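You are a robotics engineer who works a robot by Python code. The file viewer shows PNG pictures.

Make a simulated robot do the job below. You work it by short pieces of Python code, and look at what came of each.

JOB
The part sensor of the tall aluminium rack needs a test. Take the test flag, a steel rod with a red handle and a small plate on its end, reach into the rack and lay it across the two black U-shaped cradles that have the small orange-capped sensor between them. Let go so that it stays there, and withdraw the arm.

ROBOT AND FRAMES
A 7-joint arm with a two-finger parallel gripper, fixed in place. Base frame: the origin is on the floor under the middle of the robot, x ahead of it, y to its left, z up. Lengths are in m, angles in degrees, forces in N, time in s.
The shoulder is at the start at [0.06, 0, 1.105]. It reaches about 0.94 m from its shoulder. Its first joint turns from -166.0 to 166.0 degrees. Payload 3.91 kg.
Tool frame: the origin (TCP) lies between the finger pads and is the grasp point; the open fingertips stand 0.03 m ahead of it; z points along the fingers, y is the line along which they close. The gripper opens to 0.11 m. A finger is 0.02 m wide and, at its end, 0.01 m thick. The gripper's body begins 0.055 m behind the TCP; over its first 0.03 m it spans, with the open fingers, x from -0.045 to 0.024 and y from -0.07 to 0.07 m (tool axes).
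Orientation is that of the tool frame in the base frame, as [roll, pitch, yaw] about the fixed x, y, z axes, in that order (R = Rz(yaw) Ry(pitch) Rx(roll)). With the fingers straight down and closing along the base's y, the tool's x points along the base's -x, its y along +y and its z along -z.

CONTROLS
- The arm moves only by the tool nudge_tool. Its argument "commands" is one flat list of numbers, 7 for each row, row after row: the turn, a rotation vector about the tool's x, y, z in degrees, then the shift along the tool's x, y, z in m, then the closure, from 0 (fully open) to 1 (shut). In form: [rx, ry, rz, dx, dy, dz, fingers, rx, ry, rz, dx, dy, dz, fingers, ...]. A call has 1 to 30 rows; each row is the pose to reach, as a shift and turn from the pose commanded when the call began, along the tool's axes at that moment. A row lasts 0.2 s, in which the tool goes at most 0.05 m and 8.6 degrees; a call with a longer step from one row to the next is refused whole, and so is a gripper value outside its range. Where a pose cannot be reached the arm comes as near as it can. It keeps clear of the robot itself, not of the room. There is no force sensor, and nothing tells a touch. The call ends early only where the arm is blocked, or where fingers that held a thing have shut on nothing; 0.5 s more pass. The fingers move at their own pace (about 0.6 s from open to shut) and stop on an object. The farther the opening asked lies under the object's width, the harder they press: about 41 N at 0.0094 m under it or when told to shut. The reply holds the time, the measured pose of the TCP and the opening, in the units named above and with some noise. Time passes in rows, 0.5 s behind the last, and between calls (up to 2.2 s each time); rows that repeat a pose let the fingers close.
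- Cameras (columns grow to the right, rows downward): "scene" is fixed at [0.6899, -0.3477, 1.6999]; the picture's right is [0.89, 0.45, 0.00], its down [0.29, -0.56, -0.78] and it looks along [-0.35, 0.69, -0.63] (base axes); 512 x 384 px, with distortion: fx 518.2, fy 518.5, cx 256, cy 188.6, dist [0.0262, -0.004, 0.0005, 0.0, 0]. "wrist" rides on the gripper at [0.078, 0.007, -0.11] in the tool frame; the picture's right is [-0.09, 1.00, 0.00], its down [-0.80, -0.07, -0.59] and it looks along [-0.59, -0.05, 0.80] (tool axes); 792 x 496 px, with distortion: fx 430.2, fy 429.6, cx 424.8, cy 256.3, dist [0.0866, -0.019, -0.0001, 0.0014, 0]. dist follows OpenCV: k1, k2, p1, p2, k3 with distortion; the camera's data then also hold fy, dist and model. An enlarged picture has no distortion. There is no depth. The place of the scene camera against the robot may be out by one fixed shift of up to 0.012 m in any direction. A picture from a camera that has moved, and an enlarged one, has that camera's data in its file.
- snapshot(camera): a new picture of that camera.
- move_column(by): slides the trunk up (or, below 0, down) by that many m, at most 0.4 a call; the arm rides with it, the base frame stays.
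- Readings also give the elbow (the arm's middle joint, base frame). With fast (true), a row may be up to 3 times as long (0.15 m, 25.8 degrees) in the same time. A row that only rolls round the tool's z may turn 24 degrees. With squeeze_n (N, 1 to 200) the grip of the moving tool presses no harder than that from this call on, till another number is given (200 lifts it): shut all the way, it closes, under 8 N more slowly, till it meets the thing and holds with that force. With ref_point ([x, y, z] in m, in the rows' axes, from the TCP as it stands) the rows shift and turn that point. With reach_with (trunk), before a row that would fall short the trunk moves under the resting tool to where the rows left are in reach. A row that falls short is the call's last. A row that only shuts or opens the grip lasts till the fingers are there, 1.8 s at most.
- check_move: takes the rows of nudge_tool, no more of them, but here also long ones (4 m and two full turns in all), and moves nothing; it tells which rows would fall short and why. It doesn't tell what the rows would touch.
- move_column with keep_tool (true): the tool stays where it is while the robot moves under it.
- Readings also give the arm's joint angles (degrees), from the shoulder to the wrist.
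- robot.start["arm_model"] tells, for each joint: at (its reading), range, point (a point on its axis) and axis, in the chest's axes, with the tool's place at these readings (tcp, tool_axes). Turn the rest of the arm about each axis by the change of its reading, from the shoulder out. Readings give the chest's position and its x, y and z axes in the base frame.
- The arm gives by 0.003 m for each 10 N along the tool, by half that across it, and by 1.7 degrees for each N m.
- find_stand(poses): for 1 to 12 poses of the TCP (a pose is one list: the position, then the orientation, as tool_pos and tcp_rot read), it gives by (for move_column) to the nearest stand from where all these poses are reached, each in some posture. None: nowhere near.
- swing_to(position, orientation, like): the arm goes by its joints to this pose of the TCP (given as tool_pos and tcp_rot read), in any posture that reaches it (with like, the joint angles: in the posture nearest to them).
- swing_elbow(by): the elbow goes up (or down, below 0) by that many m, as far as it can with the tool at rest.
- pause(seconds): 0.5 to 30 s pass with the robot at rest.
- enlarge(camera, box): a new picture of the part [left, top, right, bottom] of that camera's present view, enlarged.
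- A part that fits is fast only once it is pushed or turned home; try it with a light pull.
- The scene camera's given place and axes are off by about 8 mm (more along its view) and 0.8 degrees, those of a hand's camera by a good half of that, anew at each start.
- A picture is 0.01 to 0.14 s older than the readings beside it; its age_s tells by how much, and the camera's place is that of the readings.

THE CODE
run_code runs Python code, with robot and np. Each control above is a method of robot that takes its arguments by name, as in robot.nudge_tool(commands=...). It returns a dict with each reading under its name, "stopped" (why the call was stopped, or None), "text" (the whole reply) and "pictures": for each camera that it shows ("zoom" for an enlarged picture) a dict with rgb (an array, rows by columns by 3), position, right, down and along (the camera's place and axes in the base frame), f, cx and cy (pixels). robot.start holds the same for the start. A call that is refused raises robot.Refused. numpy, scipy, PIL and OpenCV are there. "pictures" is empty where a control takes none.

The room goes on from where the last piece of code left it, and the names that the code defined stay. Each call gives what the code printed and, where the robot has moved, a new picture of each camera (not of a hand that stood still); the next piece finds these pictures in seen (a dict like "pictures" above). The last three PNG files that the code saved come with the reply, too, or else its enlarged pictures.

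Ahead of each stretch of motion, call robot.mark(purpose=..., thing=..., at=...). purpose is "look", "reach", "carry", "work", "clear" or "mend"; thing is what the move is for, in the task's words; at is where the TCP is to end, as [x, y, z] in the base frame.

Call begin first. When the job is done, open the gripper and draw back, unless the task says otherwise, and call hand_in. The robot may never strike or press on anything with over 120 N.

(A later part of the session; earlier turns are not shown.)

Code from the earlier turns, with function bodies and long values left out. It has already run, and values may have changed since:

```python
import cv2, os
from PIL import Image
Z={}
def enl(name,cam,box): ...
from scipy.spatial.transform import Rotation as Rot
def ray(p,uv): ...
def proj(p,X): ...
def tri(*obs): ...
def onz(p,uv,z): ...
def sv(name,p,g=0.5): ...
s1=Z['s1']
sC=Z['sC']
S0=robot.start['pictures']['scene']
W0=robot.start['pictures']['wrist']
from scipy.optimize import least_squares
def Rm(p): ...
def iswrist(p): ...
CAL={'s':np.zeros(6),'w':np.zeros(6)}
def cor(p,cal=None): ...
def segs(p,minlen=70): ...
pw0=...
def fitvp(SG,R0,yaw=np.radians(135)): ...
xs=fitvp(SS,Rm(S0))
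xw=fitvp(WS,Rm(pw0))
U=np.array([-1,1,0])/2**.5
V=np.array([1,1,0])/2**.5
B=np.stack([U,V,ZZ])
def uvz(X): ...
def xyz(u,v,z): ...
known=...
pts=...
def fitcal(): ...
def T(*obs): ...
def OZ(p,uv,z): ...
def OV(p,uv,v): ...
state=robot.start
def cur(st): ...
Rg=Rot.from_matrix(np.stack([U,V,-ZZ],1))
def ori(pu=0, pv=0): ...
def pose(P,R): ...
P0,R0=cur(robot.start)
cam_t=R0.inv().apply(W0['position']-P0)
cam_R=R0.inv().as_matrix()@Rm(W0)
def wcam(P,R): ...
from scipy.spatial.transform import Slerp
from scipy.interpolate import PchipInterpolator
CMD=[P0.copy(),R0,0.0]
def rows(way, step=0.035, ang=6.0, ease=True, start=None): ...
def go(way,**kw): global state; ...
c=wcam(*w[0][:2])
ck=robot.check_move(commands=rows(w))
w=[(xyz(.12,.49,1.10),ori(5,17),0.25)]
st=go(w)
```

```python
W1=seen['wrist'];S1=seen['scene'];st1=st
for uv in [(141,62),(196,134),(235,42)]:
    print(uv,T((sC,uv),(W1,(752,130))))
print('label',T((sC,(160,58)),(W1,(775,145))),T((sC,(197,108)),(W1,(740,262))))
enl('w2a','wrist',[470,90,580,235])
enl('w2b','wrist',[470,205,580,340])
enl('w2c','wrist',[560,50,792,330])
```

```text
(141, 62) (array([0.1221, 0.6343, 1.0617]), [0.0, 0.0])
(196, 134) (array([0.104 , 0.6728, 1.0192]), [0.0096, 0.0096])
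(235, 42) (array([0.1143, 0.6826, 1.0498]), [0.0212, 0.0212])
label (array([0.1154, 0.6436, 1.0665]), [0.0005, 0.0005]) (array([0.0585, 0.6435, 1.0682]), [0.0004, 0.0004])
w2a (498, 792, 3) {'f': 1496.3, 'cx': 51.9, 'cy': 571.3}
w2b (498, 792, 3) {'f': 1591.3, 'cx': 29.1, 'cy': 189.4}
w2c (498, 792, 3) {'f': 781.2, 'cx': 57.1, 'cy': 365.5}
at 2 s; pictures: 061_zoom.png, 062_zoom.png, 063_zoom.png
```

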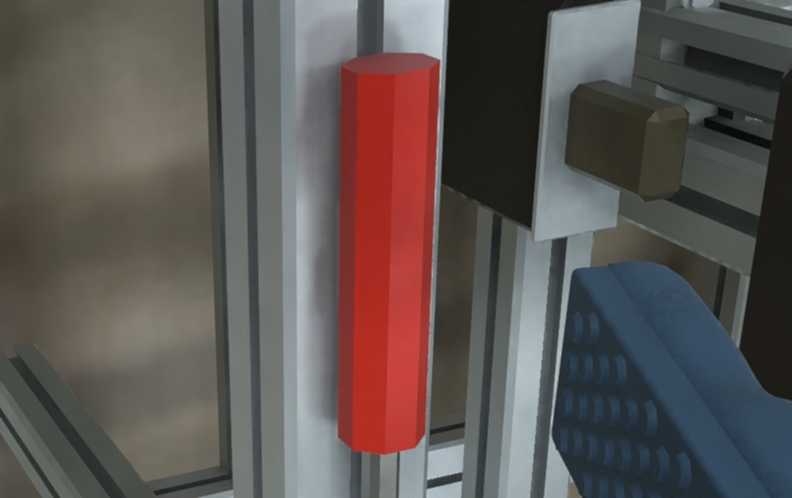

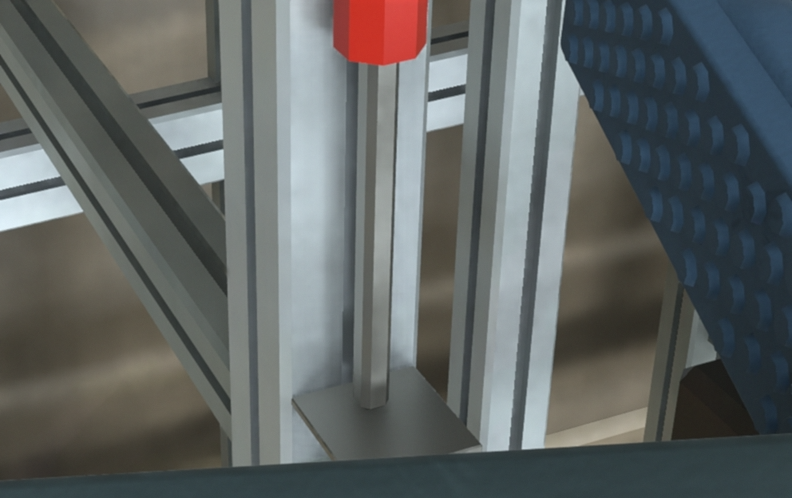

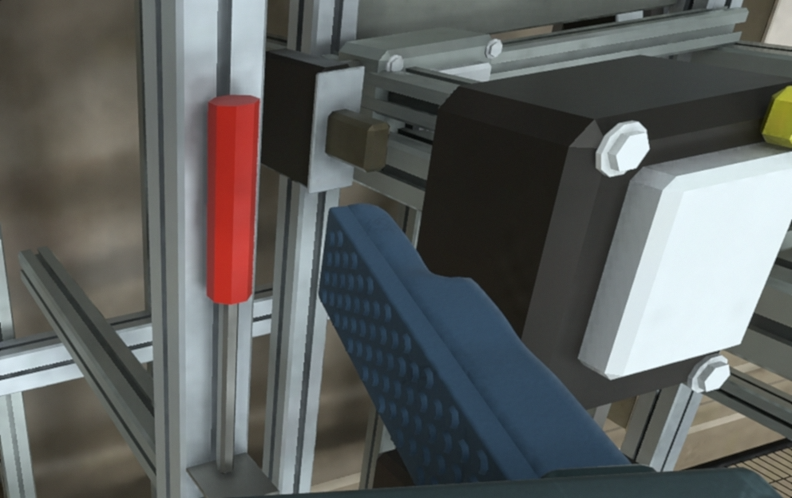

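```python
enl('sH','scene',[185,45,305,190])
enl('sE','scene',[318,250,378,320])
enl('sK','scene',[300,140,385,222])
sv('a.png',Z['sH'],0.6);sv('b.png',Z['sE'],0.7);sv('c.png',Z['sK'],0.55)
P1,R1=cur(st1)
print(2*proj(cor(Z['sH']),[cor(W1)['position'],P1,P1+R1.apply([0,0,-.205])]))
print(proj(cor(S0),[cor(W0)['position']]))
```

```text
sH (384, 512, 3) {'f': 1375.5, 'cx': 285.1, 'cy': 380.2}
sE (384, 512, 3) {'f': 2851.0, 'cx': -249.3, 'cy': -336.9}
sK (384, 512, 3) {'f': 2429.8, 'cx': -149.1, 'cy': 227.6}
[[388.37185415 259.15255013]
 [533.8541723  560.26112231]
 [366.93295907 140.3238183 ]]
[[134.06816818  69.40785961]]
at 2 s; pictures: a.png, b.png, c.png
```

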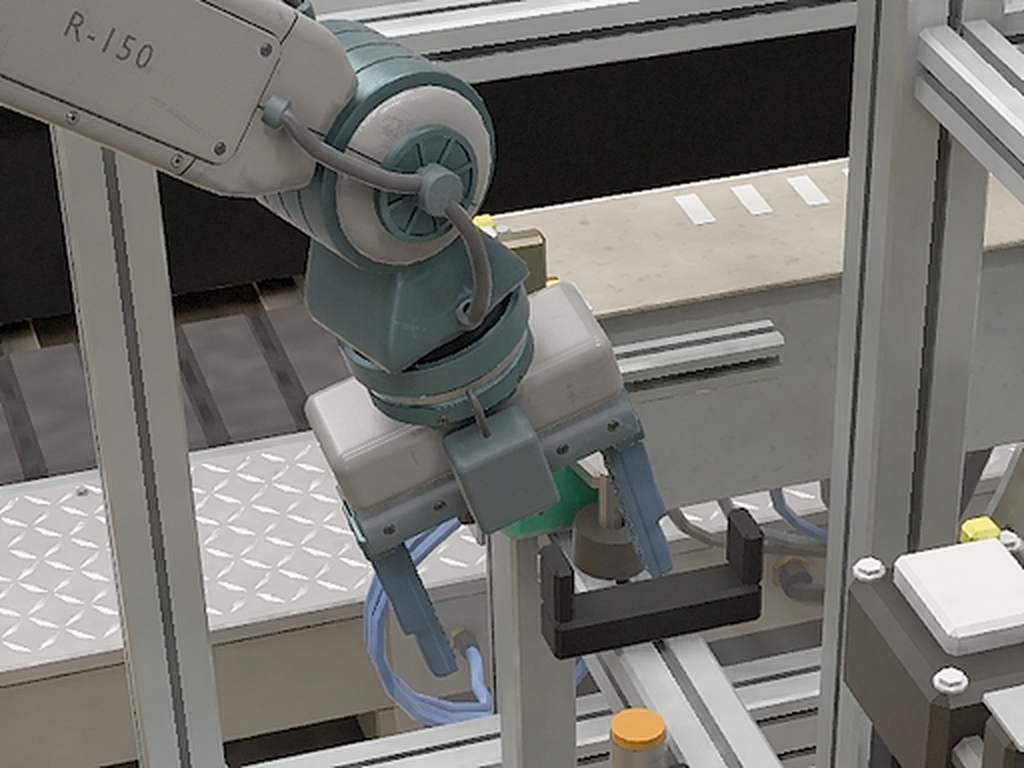

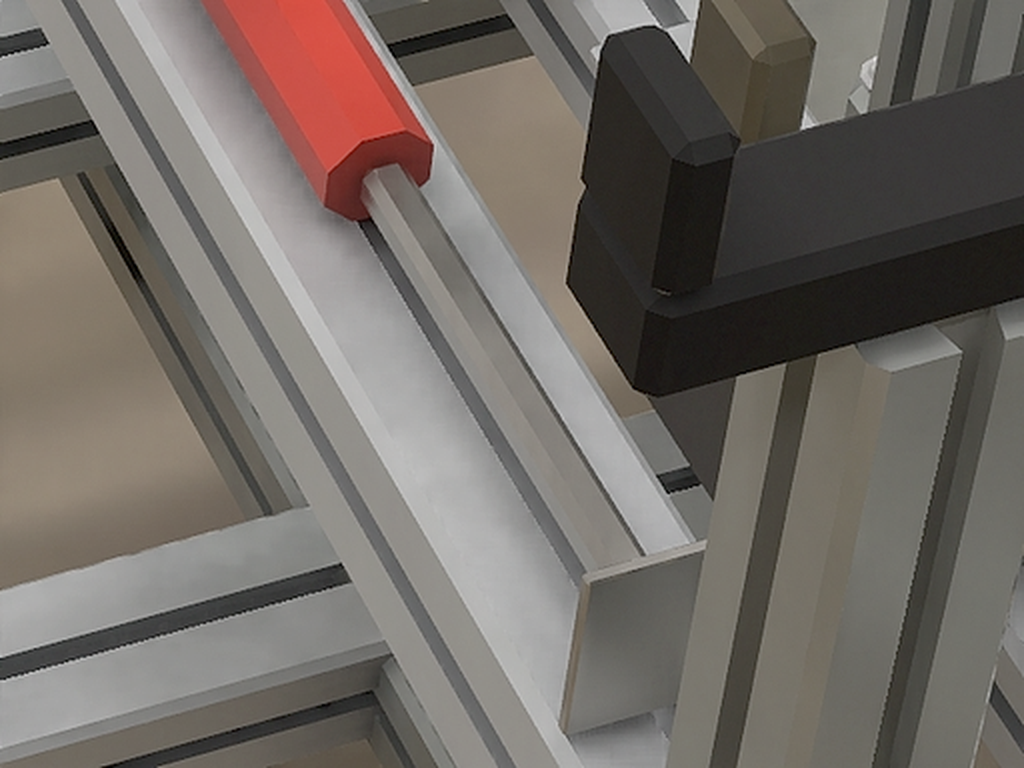

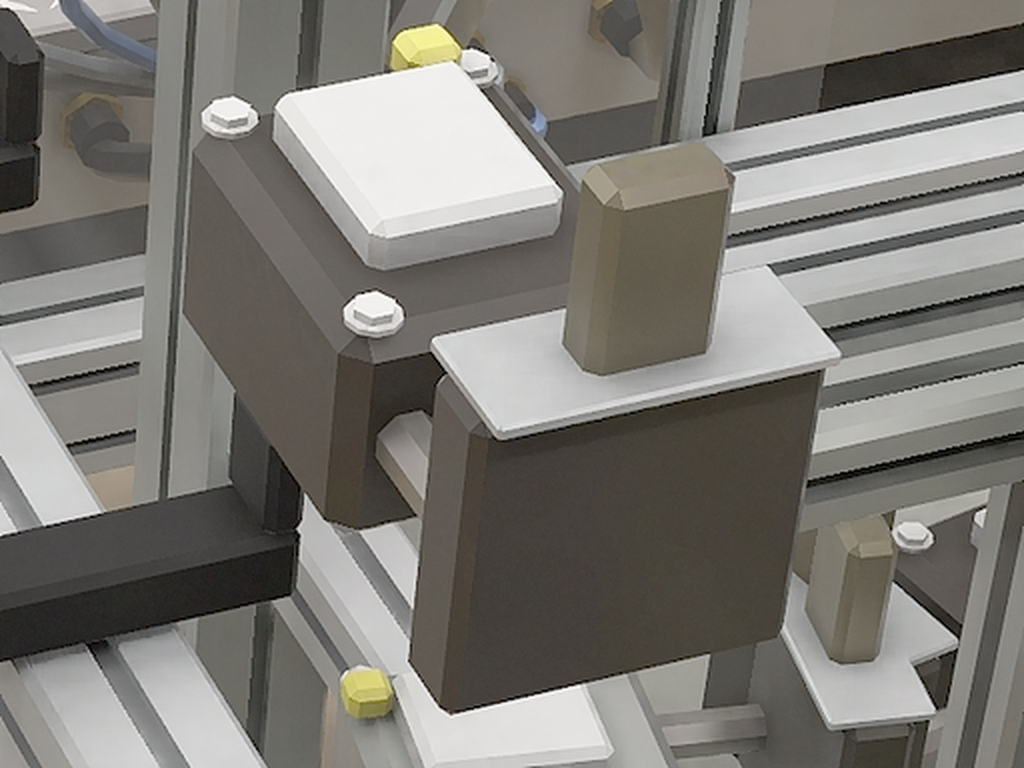

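```python
sK=Z['sK'];sE=Z['sE'];w2a=Z['w2a'];w2b=Z['w2b'];w2c=Z['w2c']
h=lambda a,b:((a-.5)/2,(b-.5)/2)
pts.update({'bolt':[(sK,h(230,110)),(w2c,(628,149))],
 'plate_bl':[(sE,h(565,731)),(w2b,(293,401))],
 'h_tl':[(sE,h(364,140)),(w2a,(386,454))],
 'h_tr':[(sE,h(406,131)),(w2a,(416,449))]})
known+=[(Z['sH'],h(457,669),P1+R1.apply([-.01,-.042,.03])),(w2a,(575,269),P1+R1.apply([.01,.042,.03])),(w2a,(552,434),P1+R1.apply([-.01,.042,.03]))]
fitcal()
print('block bottom corner',T((sK,h(184,312)),(w2c,(440,112))))
for uv in[(195,150),(184,312),(328,520),(410,662),(450,712),(432,342),(498,436)]: print(uv,OV(sK,h(*uv),0.626))
for uv in[(387,74),(425,70),(344,72),(341,66),(439,61)]: print(uv,OZ(w2a,uv,0.853))
print('plate',OZ(w2b,(293,401),.83),OZ(w2b,(415,367),.83),OV(sE,h(587,576),.626))
im=S0['rgb'][20:150,105:215];im=(255*(im/255.)**.55).astype(np.uint8)
Image.fromarray(im).resize((880,1040),Image.BICUBIC).save('a.png')
```

```text
cost 11.725298075091912 s [-0.0017 -0.0043 -0.0148] [ 0.48 -0.54  0.45] w [-0.0098 -0.0002  0.0058] [ 0.39  0.09 -0.26] yaw 0.28853373599076626
Ap (array([0.2215, 0.5964, 0.8829]), [0.0006, 0.0006])
Bp (array([0.4202, 0.5952, 0.884 ]), [0.0007, 0.0007])
pl1 (array([0.3504, 0.5803, 0.7738]), [0.0, 0.0])
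pl2 (array([0.2911, 0.5803, 0.7743]), [0.0002, 0.0002])
bolt (array([0.1216, 0.6382, 1.0623]), [0.0011, 0.0011])
plate_bl (array([-0.1508,  0.6299,  0.8253]), [0.0002, 0.0002])
h_tl (array([-0.0192,  0.6462,  0.8498]), [0.0004, 0.0004])
h_tr (array([-0.0197,  0.6556,  0.8498]), [0.0001, 0.0001])
block bottom corner (array([0.1206, 0.6294, 1.0066]), [0.0005, 0.0005])
(195, 150) [0.1117 0.626  1.0613]
(184, 312) [0.1123 0.626  1.0137]
(328, 520) [0.0271 0.626  1.0153]
(410, 662) [-0.0184  0.626   1.0103]
(450, 712) [-0.0387  0.626   1.0127]
(432, 342) [-0.0135  0.626   1.095 ]
(498, 436) [-0.0458  0.626   1.0941]
(387, 74) [0.0914 0.6406 0.853 ]
(425, 70) [0.0908 0.6512 0.853 ]
(344, 72) [0.0936 0.6286 0.853 ]
(341, 66) [0.0952 0.6278 0.853 ]
(439, 61) [0.0926 0.6551 0.853 ]
plate [-0.1466  0.6276  0.83  ] [-0.1457  0.6714  0.83  ] [-0.1557  0.626   0.8783]
at 2 s; pictures: a.png
```

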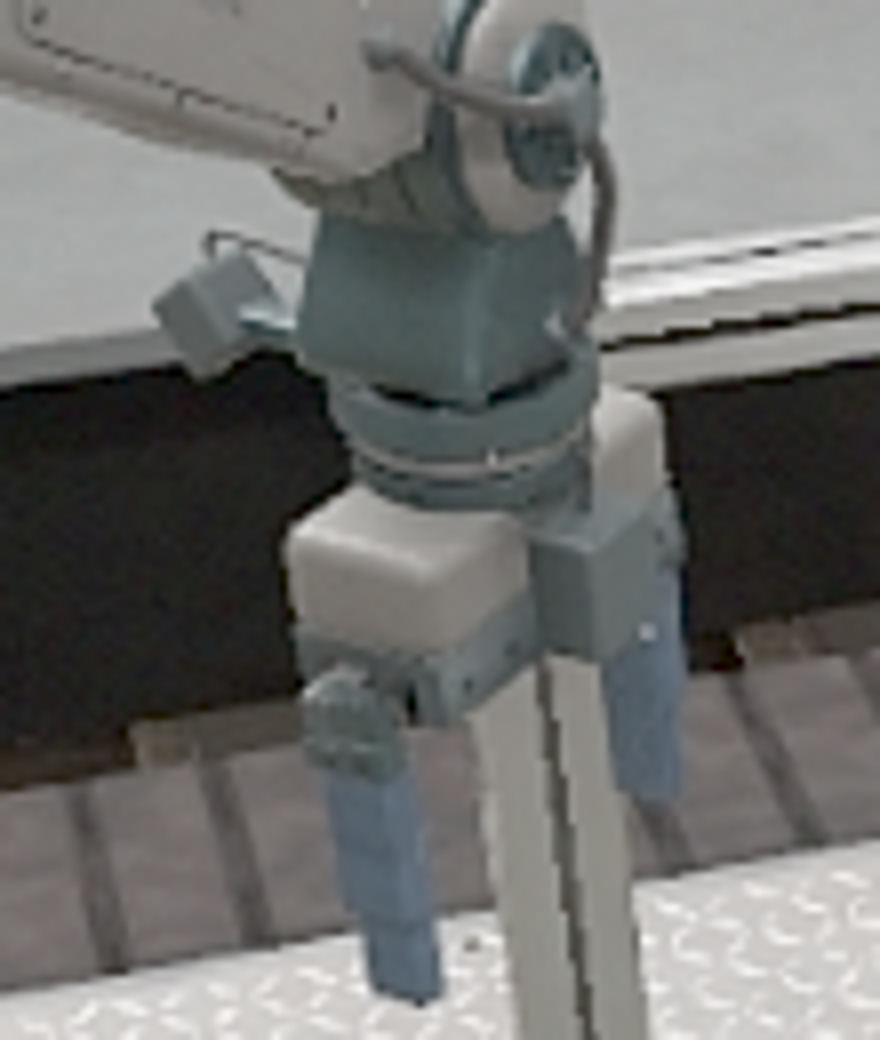

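```python
def boxpts(lo,hi,n=7):
    g=np.stack(np.meshgrid(*[np.linspace(a,b,n) for a,b in zip(lo,hi)]),-1).reshape(-1,3);return g
def cyl(r,z0,z1): return np.array([[r*np.cos(a),r*np.sin(a),z] for a in np.linspace(0,2*np.pi,24) for z in np.linspace(z0,z1,4)])
HP={'hous':(boxpts([-.026,-.068,-.107],[.026,.068,-.055]),0),'box':(boxpts([-.046,-.02,-.1],[-.024,.02,-.055],3),0),
'fl':(cyl(.043,-.135,-.105),0),'wl':(cyl(.053,-.175,-.135),0),'wr':(np.array([[0,0,-.205]]),.062),'cam':(np.array([[.087,0,-.122]]),.024)}
OB={'block':([-.03,.627,1.002],[.132,.715,1.14]),'C':([-.212,.588,1.0],[-.172,.71,1.066]),'post':([-.22,.622,.82],[-.168,.675,1.0]),
'rail':([-.28,.622,.78],[.55,.672,.828]),'Ap':([.205,.588,.828],[.238,.603,.886]),'Af':([.205,.69,.828],[.238,.707,.886]),'Bp':([.403,.588,.828],[.436,.603,.886]),'Bf':([.403,.69,.828],[.436,.707,.886]),'green':([.46,.6,.83],[.66,.7,.94]),'low':([.03,.70,.7],[.13,.8,.87])}
def clear(P,R):
    best={}
    for k,(q,r) in HP.items():
        X=(P+R.apply(q))@B.T
        for o,(lo,hi) in OB.items():
            d=np.linalg.norm(np.maximum(0,np.maximum(np.array(lo)-X,X-np.array(hi))),axis=1).min()-r
            if o not in best or d<best[o][0]: best[o]=(round(float(d),3),k)
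    return sorted([(v[0],o,v[1]) for o,v in best.items()])
flip=Rot.from_rotvec([0,0,np.pi])
for fl in(0,1):
 for pv in(10,15,20,25):
  for ug in(0.0,0.02):
    o=[]
    for pu in(0,10,15,20,25,30,35):
        R=ori(pu,pv); R=R*flip if fl else R
        P=xyz(ug,.648,.839)-R.apply([0,0,.023])
        c=clear(P,R)[0];o.append('%d:%.3f %s/%s'%(pu,*c))
    print(fl,pv,ug,o)
print('low pin',[OZ(w2a,(665,150),z) for z in(.75,.8,.85,.9)], T((s1,(354,110)),(w2a,(665,150))))
```

```text
0 10 0.0 ['0:-0.043 block/wr', '10:-0.042 block/wr', '15:-0.028 block/wr', '20:-0.016 block/cam', '25:-0.016 block/cam', '30:-0.016 block/cam', '35:-0.021 C/wr']
0 10 0.02 ['0:-0.043 block/wr', '10:-0.044 block/wr', '15:-0.043 block/wr', '20:-0.030 block/wr', '25:-0.016 block/cam', '30:-0.016 block/cam', '35:-0.016 block/cam']
0 15 0.0 ['0:-0.024 block/wr', '10:-0.024 block/wr', '15:-0.016 block/wr', '20:-0.003 block/wr', '25:-0.001 block/cam', '30:-0.004 C/wr', '35:-0.021 C/wr']
0 15 0.02 ['0:-0.024 block/wr', '10:-0.025 block/wr', '15:-0.025 block/wr', '20:-0.018 block/wr', '25:-0.005 block/wr', '30:-0.001 block/cam', '35:-0.001 C/wr']
0 20 0.0 ['0:-0.005 block/wr', '10:-0.005 block/wr', '15:-0.000 block/wr', '20:0.000 block/wl', '25:0.004 block/wl', '30:-0.004 C/wr', '35:-0.021 C/wr']
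0 20 0.02 ['0:-0.005 block/wr', '10:-0.006 block/wr', '15:-0.007 block/wr', '20:-0.003 block/wr', '25:0.000 block/wl', '30:0.004 block/wl', '35:-0.001 C/wr']
0 25 0.0 ['0:0.000 block/wl', '10:0.000 block/wl', '15:0.001 block/wl', '20:0.003 block/wl', '25:0.012 block/wl', '30:0.001 C/wr', '35:-0.017 C/wr']
0 25 0.02 ['0:0.000 block/wl', '10:0.000 block/wl', '15:0.000 block/wl', '20:0.002 block/wl', '25:0.004 block/wl', '30:0.011 block/wl', '35:0.002 C/wr']
1 10 0.0 ['0:-0.043 block/wr', '10:-0.042 block/wr', '15:-0.028 block/wr', '20:-0.011 block/wr', '25:0.000 block/wl', '30:-0.004 C/wr', '35:-0.021 C/wr']
1 10 0.02 ['0:-0.043 block/wr', '10:-0.044 block/wr', '15:-0.043 block/wr', '20:-0.030 block/wr', '25:-0.013 block/wr', '30:0.000 block/wl', '35:-0.001 C/wr']
1 15 0.0 ['0:-0.024 block/wr', '10:-0.024 block/wr', '15:-0.016 block/wr', '20:-0.003 block/wr', '25:0.000 block/wl', '30:-0.004 C/wr', '35:-0.021 C/wr']
1 15 0.02 ['0:-0.024 block/wr', '10:-0.025 block/wr', '15:-0.025 block/wr', '20:-0.018 block/wr', '25:-0.005 block/wr', '30:0.000 block/wl', '35:-0.001 C/wr']
1 20 0.0 ['0:-0.005 block/wr', '10:-0.005 block/wr', '15:-0.000 block/wr', '20:0.000 block/wl', '25:0.003 block/wl', '30:-0.004 C/wr', '35:-0.021 C/wr']
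1 20 0.02 ['0:-0.005 block/wr', '10:-0.006 block/wr', '15:-0.007 block/wr', '20:-0.003 block/wr', '25:0.000 block/wl', '30:0.004 block/wl', '35:-0.001 C/wr']
1 25 0.0 ['0:0.000 block/wl', '10:0.000 block/wl', '15:0.000 block/wl', '20:0.007 block/wl', '25:0.007 post/cam', '30:-0.002 post/cam', '35:-0.017 C/wr']
1 25 0.02 ['0:0.000 block/wl', '10:0.000 block/wl', '15:0.000 block/wl', '20:0.002 block/wl', '25:0.005 block/wl', '30:0.008 block/wl', '35:0.002 C/wr']
low pin [array([0.0215, 0.8055, 0.75  ]), array([0.0395, 0.7671, 0.8   ]), array([0.0574, 0.7286, 0.85  ]), array([0.0754, 0.6901, 0.9   ])] (array([0.0369, 0.7734, 0.793 ]), [0.0008, 0.0008])
at 2 s; pictures: none, as the robot has not moved
```

```python
AM=robot.start['arm_model'];q0=np.array(AM['at']);AP=np.array(AM['point']);AX=np.array(AM['axis'])
def fk(q,chest=np.array([0,0,1.1045])):
    Ts=[];Tm=np.eye(4);Tm[:3,3]=chest
    for i in range(7):
        R=Rot.from_rotvec(AX[i]/np.linalg.norm(AX[i])*np.radians(q[i]-q0[i])).as_matrix();M=np.eye(4);M[:3,:3]=R;M[:3,3]=AP[i]-R@AP[i];Tm=Tm@M;Ts.append(Tm)
    ptsq=[(Ts[i]@np.r_[AP[i],1])[:3] for i in range(7)];ax=[Ts[i][:3,:3]@AX[i] for i in range(7)]
    return (Tm@np.r_[AM['tcp'],1])[:3],Rot.from_matrix(Tm[:3,:3]@np.array(AM['tool_axes']).T),ptsq,ax
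q1=np.array(st1['joint angles']);P,R,jp,ja=fk(q1);print(P,P1)
def circ(c,a,r):
    e1=np.cross(a,[.3,.5,.8]);e1/=np.linalg.norm(e1);e2=np.cross(a,e1);t=np.linspace(0,2*np.pi,33)
    return c+r*(np.outer(np.cos(t),e1)+np.outer(np.sin(t),e2))
def boxl(c,M,lo,hi):
    o=[]
    for k in range(3):
        for a in(0,1):
            for b in(0,1):
                p=np.zeros((9,3));p[:,k]=np.linspace(lo[k],hi[k],9);p[:,(k+1)%3]=(lo,hi)[a][(k+1)%3];p[:,(k+2)%3]=(lo,hi)[b][(k+2)%3];o.append(c+p@M.T)
    return o
def model(q):
    P,R,jp,ja=fk(q);M=R.as_matrix();z=M[:,2];a6=ja[5];o={}
    o['hous']=boxl(P,M,[-.024,-.058,-.108],[.024,.058,-.055])
    o['box']=boxl(P,M,[-.045,-.016,-.1],[-.024,.016,-.058])
    o['fl']=[circ(P-z*d,z,.037) for d in(.11,.135)]
    o['wl']=boxl(P,np.stack([a6,np.cross(z,a6),z],1),[-.034,-.034,-.18],[.034,.034,-.14])
    o['drum']=[circ(jp[5]+a6*d,a6,.04) for d in(-.04,0,.04)]+[circ(jp[5]+a6*d,a6,.02) for d in(-.055,.055)]
    o['fore']=[circ(jp[5]-ja[4]*d,ja[4],.05) for d in(.05,.1,.15,.2)]
    c=P+R.apply([.087,0,-.122]);o['cam']=[circ(c,M[:,i],.022) for i in range(3)]
    return o
def over(p,lines,name,k=2,g=.6):
    im=(255*(p['rgb']/255.)**g).astype(np.uint8);im=cv2.resize(im,None,fx=k,fy=k,interpolation=cv2.INTER_CUBIC)
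    for l in lines:
        cv2.polylines(im,[((proj(cor(p),l)+.5)*k-.5).round().astype(np.int32)],False,(255,255,0),1,cv2.LINE_AA)
    Image.fromarray(im).save(name)
over(Z['sH'],sum(model(q1).values(),[]),'a.png')
over(Z['s2'],sum(model(q0).values(),[])+sum([boxl(np.zeros(3),B.T,*b) for b in OB.values()],[]),'b.png',3)
```

```text
[0.26174077 0.43129046 1.10060156] [0.2623 0.4315 1.1006]
at 2 s; pictures: a.png, b.png
```

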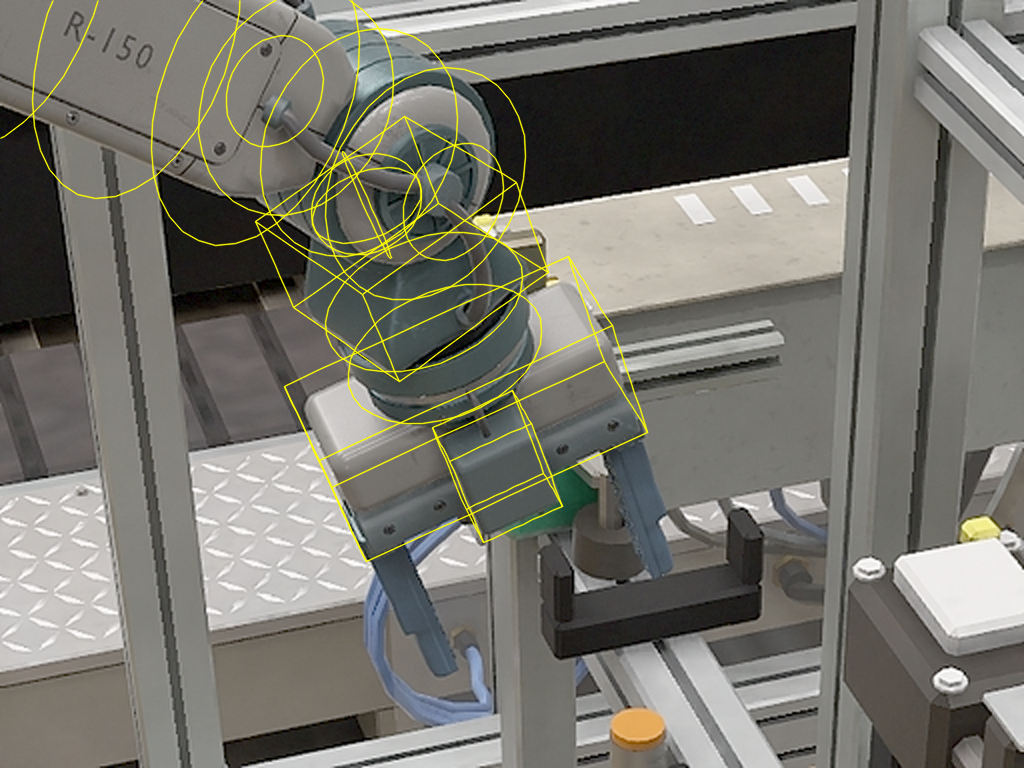

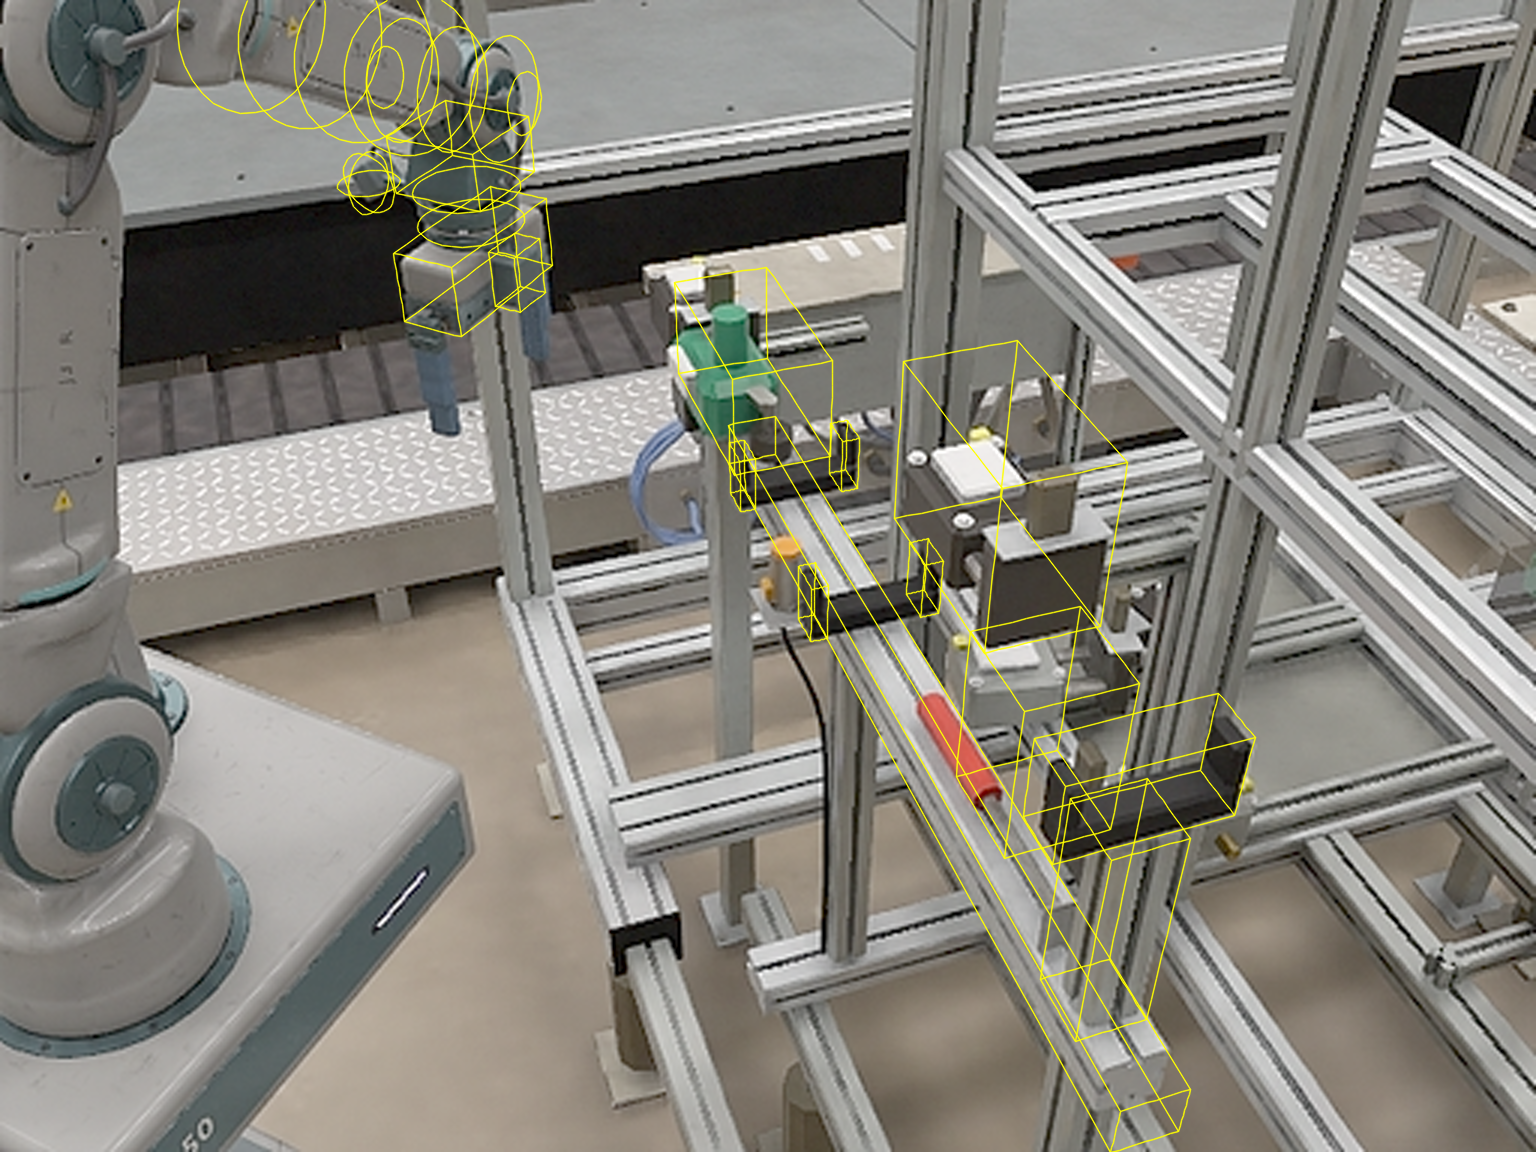

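```python
def model(q):
    P,R,jp,ja=fk(q);M=R.as_matrix();z=M[:,2];a6=ja[5];o={}
    o['hous']=boxl(P,M,[-.024,-.058,-.105],[.024,.058,-.055])
    o['box']=boxl(P,M,[-.045,-.016,-.1],[-.024,.016,-.058])
    o['fl']=[circ(P-z*d,z,.035) for d in(.11,.122,.135)]
    o['wl']=boxl(P,np.stack([a6,np.cross(z,a6),z],1),[-.03,-.03,-.18],[.03,.03,-.14])
    o['drum']=[circ(jp[5]+a6*d,a6,.034) for d in(-.033,-.016,0,.016,.033)]+[circ(jp[5]+a6*d,a6,.012) for d in(-.045,.045)]
    o['fore']=[circ(jp[5]-ja[4]*d,ja[4],.042) for d in(.04,.06,.08,.1,.15,.2)]
    c=P+R.apply([.087,0,-.122]);o['cam']=[circ(c,M[:,i],.02) for i in range(3)]
    return o
def ik(P,R,qi):
    def res(q):
        p,r,_,_=fk(q);return np.r_[(p-P)*1000,(r*R.inv()).as_rotvec()*300,(q-qi)*0.01]
    s=least_squares(res,qi);return s.x
def clearq(q):
    best={}
    for k,l in model(q).items():
        X=np.concatenate(l)@B.T
        for o,(lo,hi) in OB.items():
            D=np.maximum(np.array(lo)-X,X-np.array(hi))
            d=(np.linalg.norm(np.maximum(0,D),axis=1)+np.minimum(0,D.max(1))).min()
            if o not in best or d<best[o][0]: best[o]=(round(float(d),3),k)
    return sorted([(v[0],o,v[1]) for o,v in best.items()])
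OB['low']=([0.0,.72,.6],[.13,.8,.80])
for pv in(10,15,20,25):
  for ug in(-0.004,0.01,0.025):
    o=[]
    for pu in(15,20,25,30,35,40):
        R=ori(pu,pv)
        P=xyz(ug,.650,.839)-R.apply([0,0,.023])
        c=clearq(ik(P,R,q1))[0];o.append('%d:%.3f %s/%s'%(pu,*c))
    print(pv,ug,o)
```

```text
10 -0.004 ['15:-0.010 block/cam', '20:-0.010 block/cam', '25:-0.011 block/cam', '30:-0.011 block/cam', '35:-0.011 block/cam', '40:-0.016 C/fore']
10 0.01 ['15:-0.016 block/wl', '20:-0.010 block/cam', '25:-0.011 block/cam', '30:-0.011 block/cam', '35:-0.011 block/cam', '40:-0.013 C/fore']
10 0.025 ['15:-0.025 block/wl', '20:-0.013 block/wl', '25:-0.011 block/cam', '30:-0.011 block/cam', '35:-0.011 block/cam', '40:-0.010 block/cam']
15 -0.004 ['15:-0.004 block/wl', '20:0.001 block/cam', '25:0.001 block/cam', '30:0.001 block/cam', '35:-0.010 C/drum', '40:-0.015 C/fore']
15 0.01 ['15:-0.012 block/wl', '20:-0.001 block/wl', '25:0.001 block/cam', '30:0.001 block/cam', '35:0.001 C/fore', '40:-0.011 C/fore']
15 0.025 ['15:-0.012 block/wl', '20:-0.013 block/wl', '25:0.000 block/wl', '30:0.001 block/cam', '35:0.001 block/cam', '40:-0.001 C/fore']
20 -0.004 ['15:0.000 block/wl', '20:0.009 block/wl', '25:0.015 block/cam', '30:0.007 C/drum', '35:-0.006 C/drum', '40:-0.008 C/fore']
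20 0.01 ['15:0.001 block/wl', '20:-0.000 block/wl', '25:0.011 block/wl', '30:0.015 block/cam', '35:0.004 C/drum', '40:-0.006 C/fore']
20 0.025 ['15:0.002 block/wl', '20:-0.001 block/wl', '25:-0.001 block/wl', '30:0.015 block/wl', '35:0.015 C/fore', '40:-0.000 C/fore']
25 -0.004 ['15:0.016 block/fl', '20:0.016 block/wl', '25:0.025 block/hous', '30:0.011 C/drum', '35:0.002 C/drum', '40:-0.004 C/drum']
25 0.01 ['15:0.014 block/fl', '20:0.015 block/wl', '25:0.015 block/wl', '30:0.024 C/drum', '35:0.007 C/drum', '40:0.002 C/drum']
25 0.025 ['15:0.014 block/fl', '20:0.015 block/fl', '25:0.012 block/wl', '30:0.016 block/wl', '35:0.021 C/fore', '40:0.008 C/fore']
at 2 s; pictures: none, as the robot has not moved
```

```python
OB['plate']=([-.153,.626,.826],[-.146,.675,.878])
for pv in(15,18,20,22):
  for ug in(-0.04,-0.05,-0.06,-0.075):
    o=[]
    for pu in(0,4,8,12,16):
        R=ori(pu,pv)
        P=xyz(ug,.650,.838)-R.apply([0,0,.025])
        c=clearq(ik(P,R,q1));c=[a for a in c if a[1]!='rail'][0];o.append('%d:%.3f %s/%s'%(pu,*c))
    print(pv,ug,o)
enl('w2d','wrist',[495,205,555,265]);enl('w2e','wrist',[490,275,560,335]);enl('sR','scene',[326,253,356,283])
```

```text
15 -0.04 ['0:-0.008 block/wl', '4:-0.006 block/wl', '8:0.002 block/cam', '12:0.001 block/cam', '16:0.000 block/cam']
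15 -0.05 ['0:-0.008 block/wl', '4:0.003 block/cam', '8:0.002 block/cam', '12:0.001 block/cam', '16:0.000 block/cam']
15 -0.06 ['0:0.001 block/wl', '4:0.003 block/cam', '8:0.002 block/cam', '12:0.001 block/cam', '16:0.000 block/cam']
15 -0.075 ['0:0.007 block/cam', '4:0.003 block/cam', '8:0.002 block/cam', '12:0.001 block/cam', '16:-0.010 C/drum']
18 -0.04 ['0:-0.000 block/wl', '4:-0.002 block/wl', '8:0.007 block/wl', '12:0.009 block/cam', '16:0.009 block/cam']
18 -0.05 ['0:-0.000 block/wl', '4:0.004 block/wl', '8:0.009 block/cam', '12:0.009 block/cam', '16:0.009 block/cam']
18 -0.06 ['0:0.000 block/wl', '4:0.011 block/cam', '8:0.009 block/cam', '12:0.009 block/cam', '16:0.004 C/drum']
18 -0.075 ['0:0.013 block/cam', '4:0.011 block/cam', '8:0.009 block/cam', '12:0.007 C/drum', '16:-0.010 C/drum']
20 -0.04 ['0:0.003 block/fl', '4:0.005 block/wl', '8:0.007 block/wl', '12:0.014 block/cam', '16:0.015 block/cam']
20 -0.05 ['0:0.005 block/fl', '4:0.005 block/wl', '8:0.015 block/cam', '12:0.014 block/cam', '16:0.015 C/drum']
20 -0.06 ['0:0.006 block/wl', '4:0.014 block/wl', '8:0.015 block/cam', '12:0.014 block/cam', '16:0.005 C/drum']
20 -0.075 ['0:0.016 block/wl', '4:0.016 block/cam', '8:0.015 block/cam', '12:0.007 C/drum', '16:-0.008 C/drum']
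22 -0.04 ['0:0.007 block/fl', '4:0.011 block/fl', '8:0.011 block/wl', '12:0.020 block/cam', '16:0.020 block/cam']
22 -0.05 ['0:0.011 block/fl', '4:0.011 block/wl', '8:0.019 block/wl', '12:0.020 block/cam', '16:0.017 C/drum']
22 -0.06 ['0:0.012 block/wl', '4:0.017 block/wl', '8:0.020 block/cam', '12:0.020 block/cam', '16:0.006 C/drum']
22 -0.075 ['0:0.019 block/wl', '4:0.021 block/cam', '8:0.020 block/cam', '12:0.008 C/drum', '16:-0.005 C/drum']
w2d (498, 792, 3) {'f': 3579.5, 'cx': -431.8, 'cy': 425.4}
w2e (498, 792, 3) {'f': 3584.4, 'cx': -432.3, 'cy': -155.1}
sR (384, 512, 3) {'f': 6652.2, 'cx': -833.7, 'cy': -824.7}
at 2 s; pictures: 067_zoom.png, 068_zoom.png, 069_zoom.png
```

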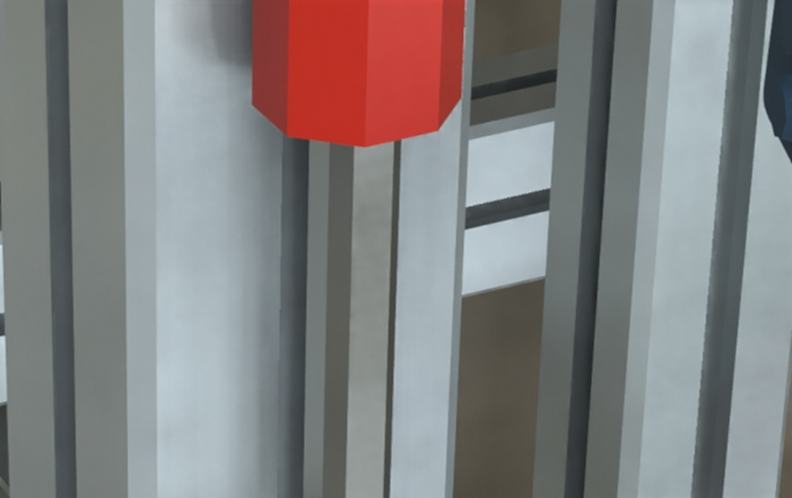

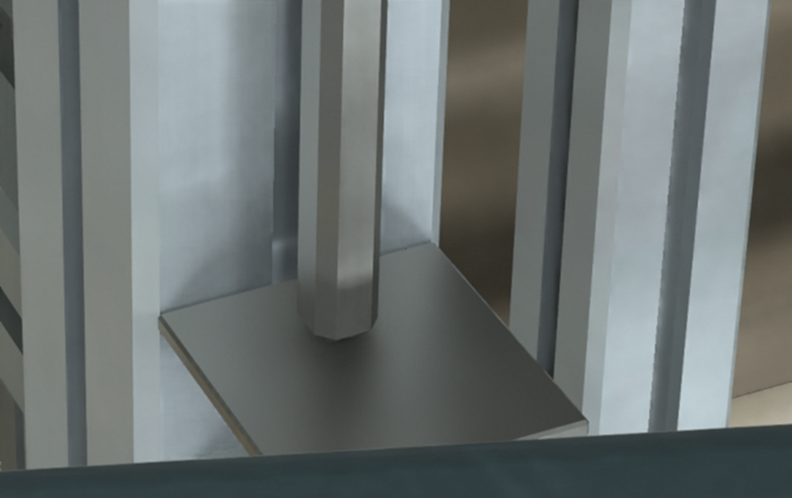

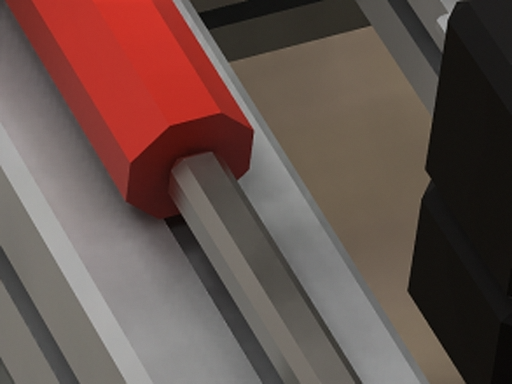

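```python
def pathclear(way,q,start=None,skip=(),**kw):
    Pc,Rc,gc=start or CMD
    r=np.array(rows(way,start=start,**kw)).reshape(-1,7)
    for a in r:
        P=Pc+Rc.apply(a[3:6]);R=Rc*Rot.from_rotvec(np.radians(a[:3]));q=ik(P,R,q)
        print(uvz(P),[c for c in clearq(q) if c[1] not in skip][:2])
    return q
RG=ori(8,20);zg=RG.apply([0,0,1])
G=xyz(-.057,.651,.838)-zg*.025
w=[(xyz(-.035,.555,.995),ori(7,19.5),0.55),(G-zg*.045-V*.004,RG,0.76)]
print(pathclear(w,q1))
print(robot.check_move(commands=rows(w))['text'])
Image.fromarray(np.zeros((8,8,3),np.uint8)).save('n.png')
```

```text
[0.1028 0.493  1.0938] [(0.096, 'block', 'hous'), (0.258, 'C', 'box')]
[0.0705 0.5005 1.0799] [(0.087, 'block', 'hous'), (0.223, 'C', 'box')]
[0.0412 0.5097 1.0644] [(0.078, 'block', 'hous'), (0.189, 'C', 'box')]
[0.0154 0.5203 1.0475] [(0.068, 'block', 'hous'), (0.157, 'C', 'box')]
[-0.0067  0.5322  1.0293] [(0.057, 'block', 'hous'), (0.129, 'C', 'box')]
[-0.0245  0.545   1.01  ] [(0.045, 'block', 'hous'), (0.106, 'C', 'box')]
[-0.038   0.5585  0.9899] [(0.033, 'block', 'hous'), (0.088, 'C', 'box')]
[-0.0493  0.5743  0.9676] [(0.018, 'block', 'hous'), (0.072, 'C', 'box')]
[-0.0587  0.5927  0.943 ] [(0.012, 'block', 'hous'), (0.057, 'C', 'box')]
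[-0.065   0.6128  0.9167] [(0.02, 'block', 'hous'), (0.048, 'C', 'wl')]
[-0.0667  0.6233  0.9031] [(0.024, 'block', 'hous'), (0.041, 'C', 'drum')]
[-35.26619394  42.46588463   5.12590666 102.92856646  23.38669312
  17.11371517  60.72331035]
every row is in reach
at 2 s; pictures: scene, wrist, n.png
```

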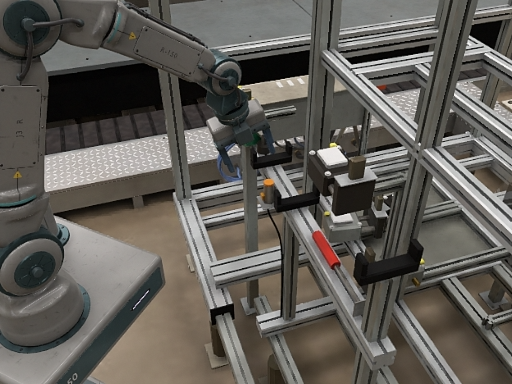

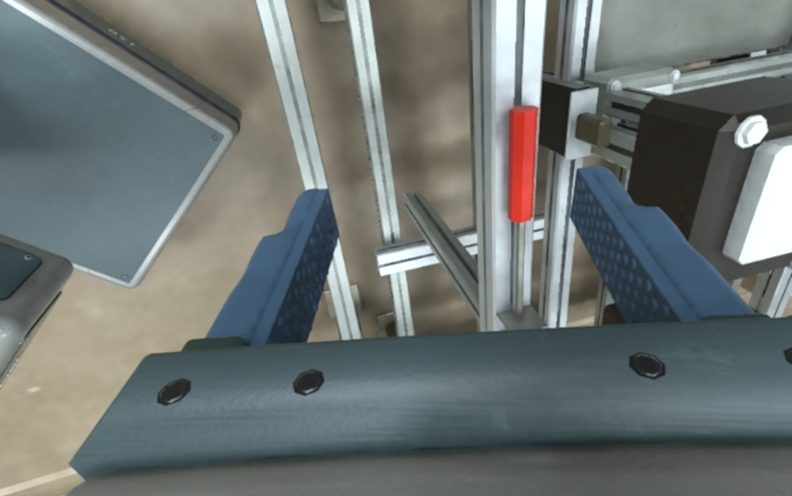

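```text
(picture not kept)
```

```python
w=[(xyz(-.045,.55,.975),ori(7,19.5),0.58),(G-zg*.04-V*.002,RG,0.76)]
pathclear(w,q1)
robot.mark(purpose='reach',thing='test flag',at=[float(a) for a in G])
st=go(w);st2=st
print(clearq(np.array(st['joint angles']))[:4])
```

```text
[0.1017 0.4905 1.0916] [(0.098, 'block', 'hous'), (0.258, 'C', 'box')]
[0.0673 0.4944 1.0743] [(0.093, 'block', 'hous'), (0.221, 'C', 'box')]
[0.0364 0.5013 1.0562] [(0.087, 'block', 'hous'), (0.186, 'C', 'box')]
[0.0094 0.5109 1.0373] [(0.077, 'block', 'hous'), (0.155, 'C', 'box')]
[-0.0133  0.5223  1.0178] [(0.067, 'block', 'hous'), (0.127, 'C', 'box')]
[-0.0312  0.5351  0.9978] [(0.055, 'block', 'hous'), (0.105, 'C', 'box')]
[-0.0439  0.5485  0.9773] [(0.043, 'block', 'hous'), (0.087, 'C', 'box')]
[-0.0531  0.565   0.956 ] [(0.027, 'block', 'hous'), (0.072, 'C', 'box')]
[-0.0608  0.5874  0.9336] [(0.015, 'block', 'hous'), (0.056, 'C', 'box')]
[-0.0654  0.6134  0.9103] [(0.022, 'block', 'hous'), (0.047, 'C', 'wl')]
[-0.066   0.627   0.8985] [(0.024, 'block', 'hous'), (0.039, 'C', 'drum')]
time: 5.1
tool_pos: [0.4902, 0.4004, 0.8991]
tcp_rot: [159.9, -7.6, 137.9]
grip_width: 0.0259
joint angles: [-36.6, 43.5, 3.8, 101.8, 25.2, 17.6, 59.6]
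elbow: [0.291, 0.1747, 1.3553]
joints allow a turn about the tool's z of: [150.0, -310.0]
trunk travel left (down, up): [-0.55, 0.06]
chest position: [-0.0006, 0.0002, 1.1045]
chest axes: [[1.0, 0.0, -0.0002], [0.0, 1.0, -0.0004], [0.0002, 0.0004, 1.0]]
uvz [-0.0635  0.6297  0.8991] err [0.0002 0.0038 0.0006] 0.2 stopped None
[(0.023, 'block', 'hous'), (0.04, 'C', 'drum'), (0.046, 'post', 'box'), (0.075, 'plate', 'box')]
at 5 s; pictures: scene, wrist
```

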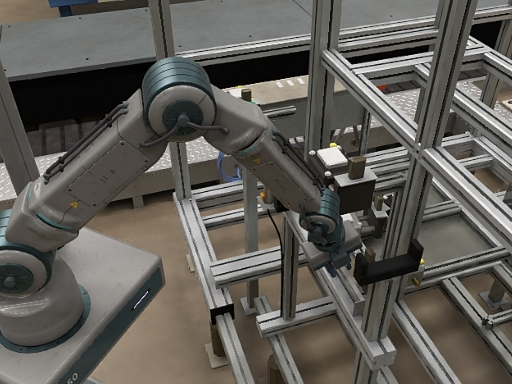

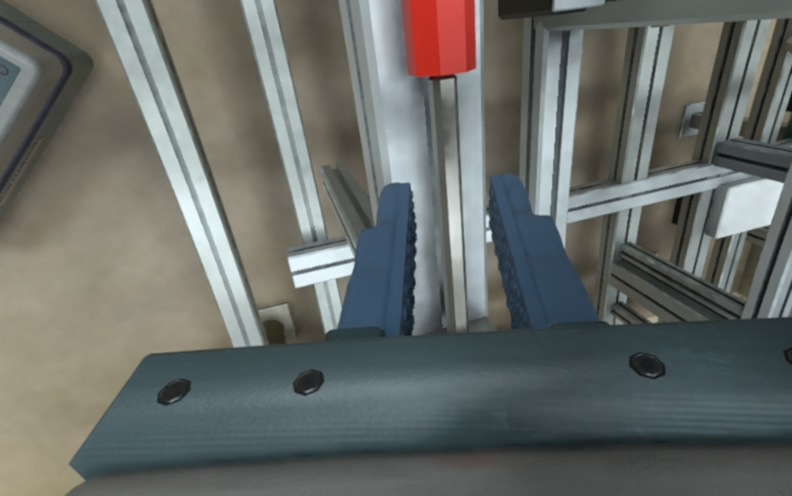

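```python
r=robot.snapshot(camera='wrist');print(r['text']);W2=r['pictures']['wrist']
Rw=Rot.from_matrix(Rm(W2)@cam_R.T);Pw=W2['position']-Rw.apply(cam_t);print('tcp from cam',Pw,uvz(Pw),uvz(CMD[0]))
enl('w3a','wrist',[370,20,510,110]);enl('w3b','wrist',[365,160,545,340]);enl('s3','scene',[285,170,395,320])
```

```text
taken
tcp from cam [0.48964525 0.39809501 0.89724415] [-0.0647  0.6277  0.8972] [-0.066   0.627   0.8985]
w3a (498, 792, 3) {'f': 2462.8, 'cx': 310.9, 'cy': 1324.4}
w3b (498, 792, 3) {'f': 1194.2, 'cx': 313.3, 'cy': 266.2}
s3 (384, 512, 3) {'f': 1330.4, 'cx': 40.7, 'cy': 47.5}
at 5 s; pictures: 075_zoom.png, 076_zoom.png, 077_zoom.png
```

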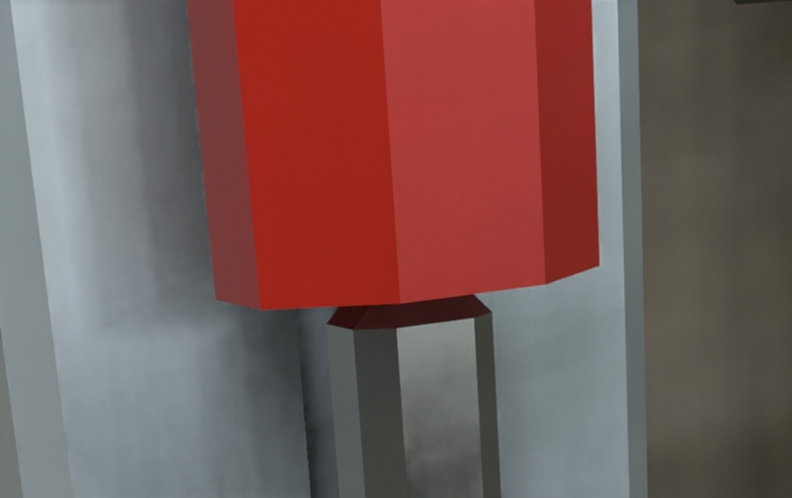

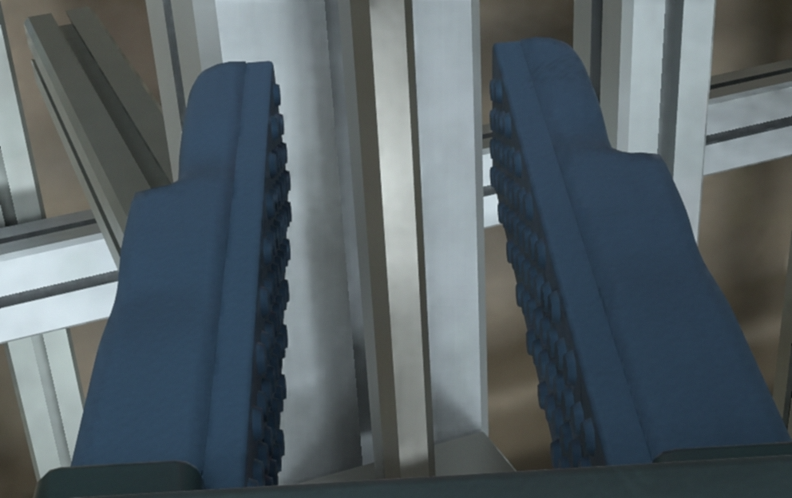

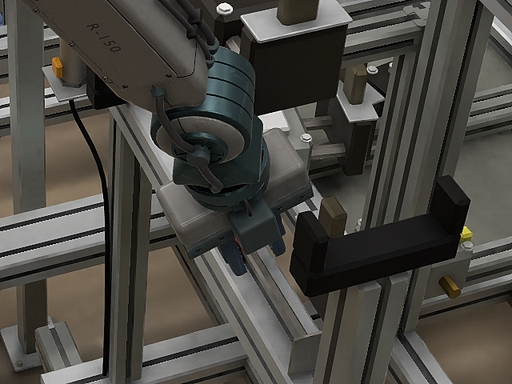

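```python
w3a=Z['w3a'];w3b=Z['w3b'];w2d=Z['w2d'];w2e=Z['w2e'];sR=Z['sR']
def tcp_of(p):
    R=Rot.from_matrix(Rm(p)@cam_R.T);return p['position']-R.apply(cam_t),R
for n in('wL','w2a','w2d','w3a','w3b'): print(n,uvz(tcp_of(Z[n])[0]))
PS=tcp_of(Z['wL']);PA=tcp_of(w2d);PB=tcp_of(w3b)
# (picture, uv, tool pose, x sign, y sign, opening)
FK_=[(Z['wL'],(493,308),None,-1,-1,.11),(Z['wL'],(427,82),None,1,-1,.11),(Z['wR'],(268,345),None,-1,1,.11),(Z['wR'],(313,99),None,1,1,.11),
(Z['sF2'],(192,344),PS,-1,-1,.11),(Z['sF2'],(386,177),PS,-1,1,.11),(Z['sF2'],(337,165),PS,1,1,.11),
(Z['sH'],h(457,669),PA,-1,-1,.084),(w2a,(575,269),None,1,1,.084),(w2a,(552,434),None,-1,1,.084),(W1,(328,189.5),None,1,-1,.084),
(w3b,(272,62),None,1,-1,.0259),(w3b,(494,43),None,1,1,.0259)]
pts['h_tl']=[(sR,(169,125)),(w2d,(365,147)),(w3a,(400,303))]
pts['h_tr']=[(sR,(219,114)),(w2d,(438,131)),(w3a,(545,284))]
pts['h_l']=[(sR,(131,164)),(w2d,(287,136)),(w3a,(261,310))]
pts['h_r']=[(sR,(253,132)),(w2d,(462,97)),(w3a,(599,265))]
pts['h_ll']=[(sR,(126,202)),(w2d,(252,104)),(w3a,(216,299))]
pts['plate_bl']=[(sE,h(562,726)),(w2e,(160,316))]
pts['plate_br']=[(w2e,(433,241)),(w3b,(479,431))]
pts['bolt']=[(sK,h(230,110)),(w2c,(630,149))]
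def fitcal():
    names=list(pts)
    X0=np.concatenate([tri(*pts[n])[0] for n in names])
    def res(x):
        cal={'s':x[:6],'w':x[6:12]};r=[]
        yaw=x[12]
        r+=list(x[:3]/0.012)+list(x[6:9]/0.006)+list(x[3:6]/0.014)+list(x[9:12]/0.008)+[x[13]/.003]
        r+=list((x[3:6]-xs-yaw*Rm(S0)[2])/0.0005)+list((x[9:12]-xw-yaw*Rm(pw0)[2])/0.002)
        for p,uv,ps,sx,sy,wd in FK_:
            P,R=ps or tcp_of(p);X=P+R.apply([sx*.01,sy*(wd/2+x[13]),.03])
            o,d=ray(cor(p,cal),uv);r+=list(np.cross(X-o,d)/(0.0008 if ps else 0.0003))
        for i,n in enumerate(names):
            for p,uv in pts[n]:
                o,d=ray(cor(p,cal),uv);r+=list(np.cross(x[14+3*i:17+3*i]-o,d)/0.0008)
        return np.array(r)
    s=least_squares(res,np.r_[np.zeros(14),X0],x_scale=0.01)
    CAL['s']=s.x[:6];CAL['w']=s.x[6:12]
    print('cost',s.cost,'s',s.x[:3].round(4),np.degrees(s.x[3:6]).round(2),'w',s.x[6:9].round(4),np.degrees(s.x[9:12]).round(2),'yaw',np.degrees(s.x[12]),'pad',s.x[13])
    for n in names: print(n,T(*pts[n]))
fitcal()
over(Z['s3'],sum(model(np.array(st2['joint angles'])).values(),[])+sum([boxl(np.zeros(3),B.T,*OB[k]) for k in('block','C')],[]),'a.png')
```

```text
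wL [0.2751 0.3565 1.1139]
w2a [0.119  0.4904 1.0993]
w2d [0.119  0.4904 1.0993]
w3a [-0.0647  0.6277  0.8972]
w3b [-0.0647  0.6277  0.8972]
cost 17.03256872898943 s [-0.0087 -0.0033 -0.0178] [ 0.49 -0.21  0.72] w [-0.0095  0.      0.0034] [ 0.41 -0.2   0.09] yaw -0.13630252358936867 pad 0.0011859399011284017
Ap (array([0.2198, 0.5965, 0.8828]), [0.0006, 0.0006])
Bp (array([0.4196, 0.5971, 0.8834]), [0.0008, 0.0008])
pl1 (array([0.3496, 0.5814, 0.773 ]), [0.0001, 0.0001])
pl2 (array([0.2898, 0.5809, 0.7737]), [0.0003, 0.0003])
bolt (array([0.1208, 0.6389, 1.0623]), [0.0001, 0.0001])
plate_bl (array([-0.1512,  0.6278,  0.8237]), [0.0003, 0.0003])
h_tl (array([-0.0203,  0.645 ,  0.8481]), [0.0001, 0.0002, 0.0002])
h_tr (array([-0.0204,  0.6549,  0.8479]), [0.0003, 0.0002, 0.0003])
h_l (array([-0.0204,  0.638 ,  0.8407]), [0.0002, 0.0002, 0.0003])
h_r (array([-0.0204,  0.6621,  0.8408]), [0.0002, 0.0002, 0.0003])
h_ll (array([-0.0204,  0.638 ,  0.8308]), [0.0002, 0.0002, 0.0003])
plate_br (array([-0.1467,  0.6687,  0.8288]), [0.0004, 0.0004])
at 5 s; pictures: a.png
```

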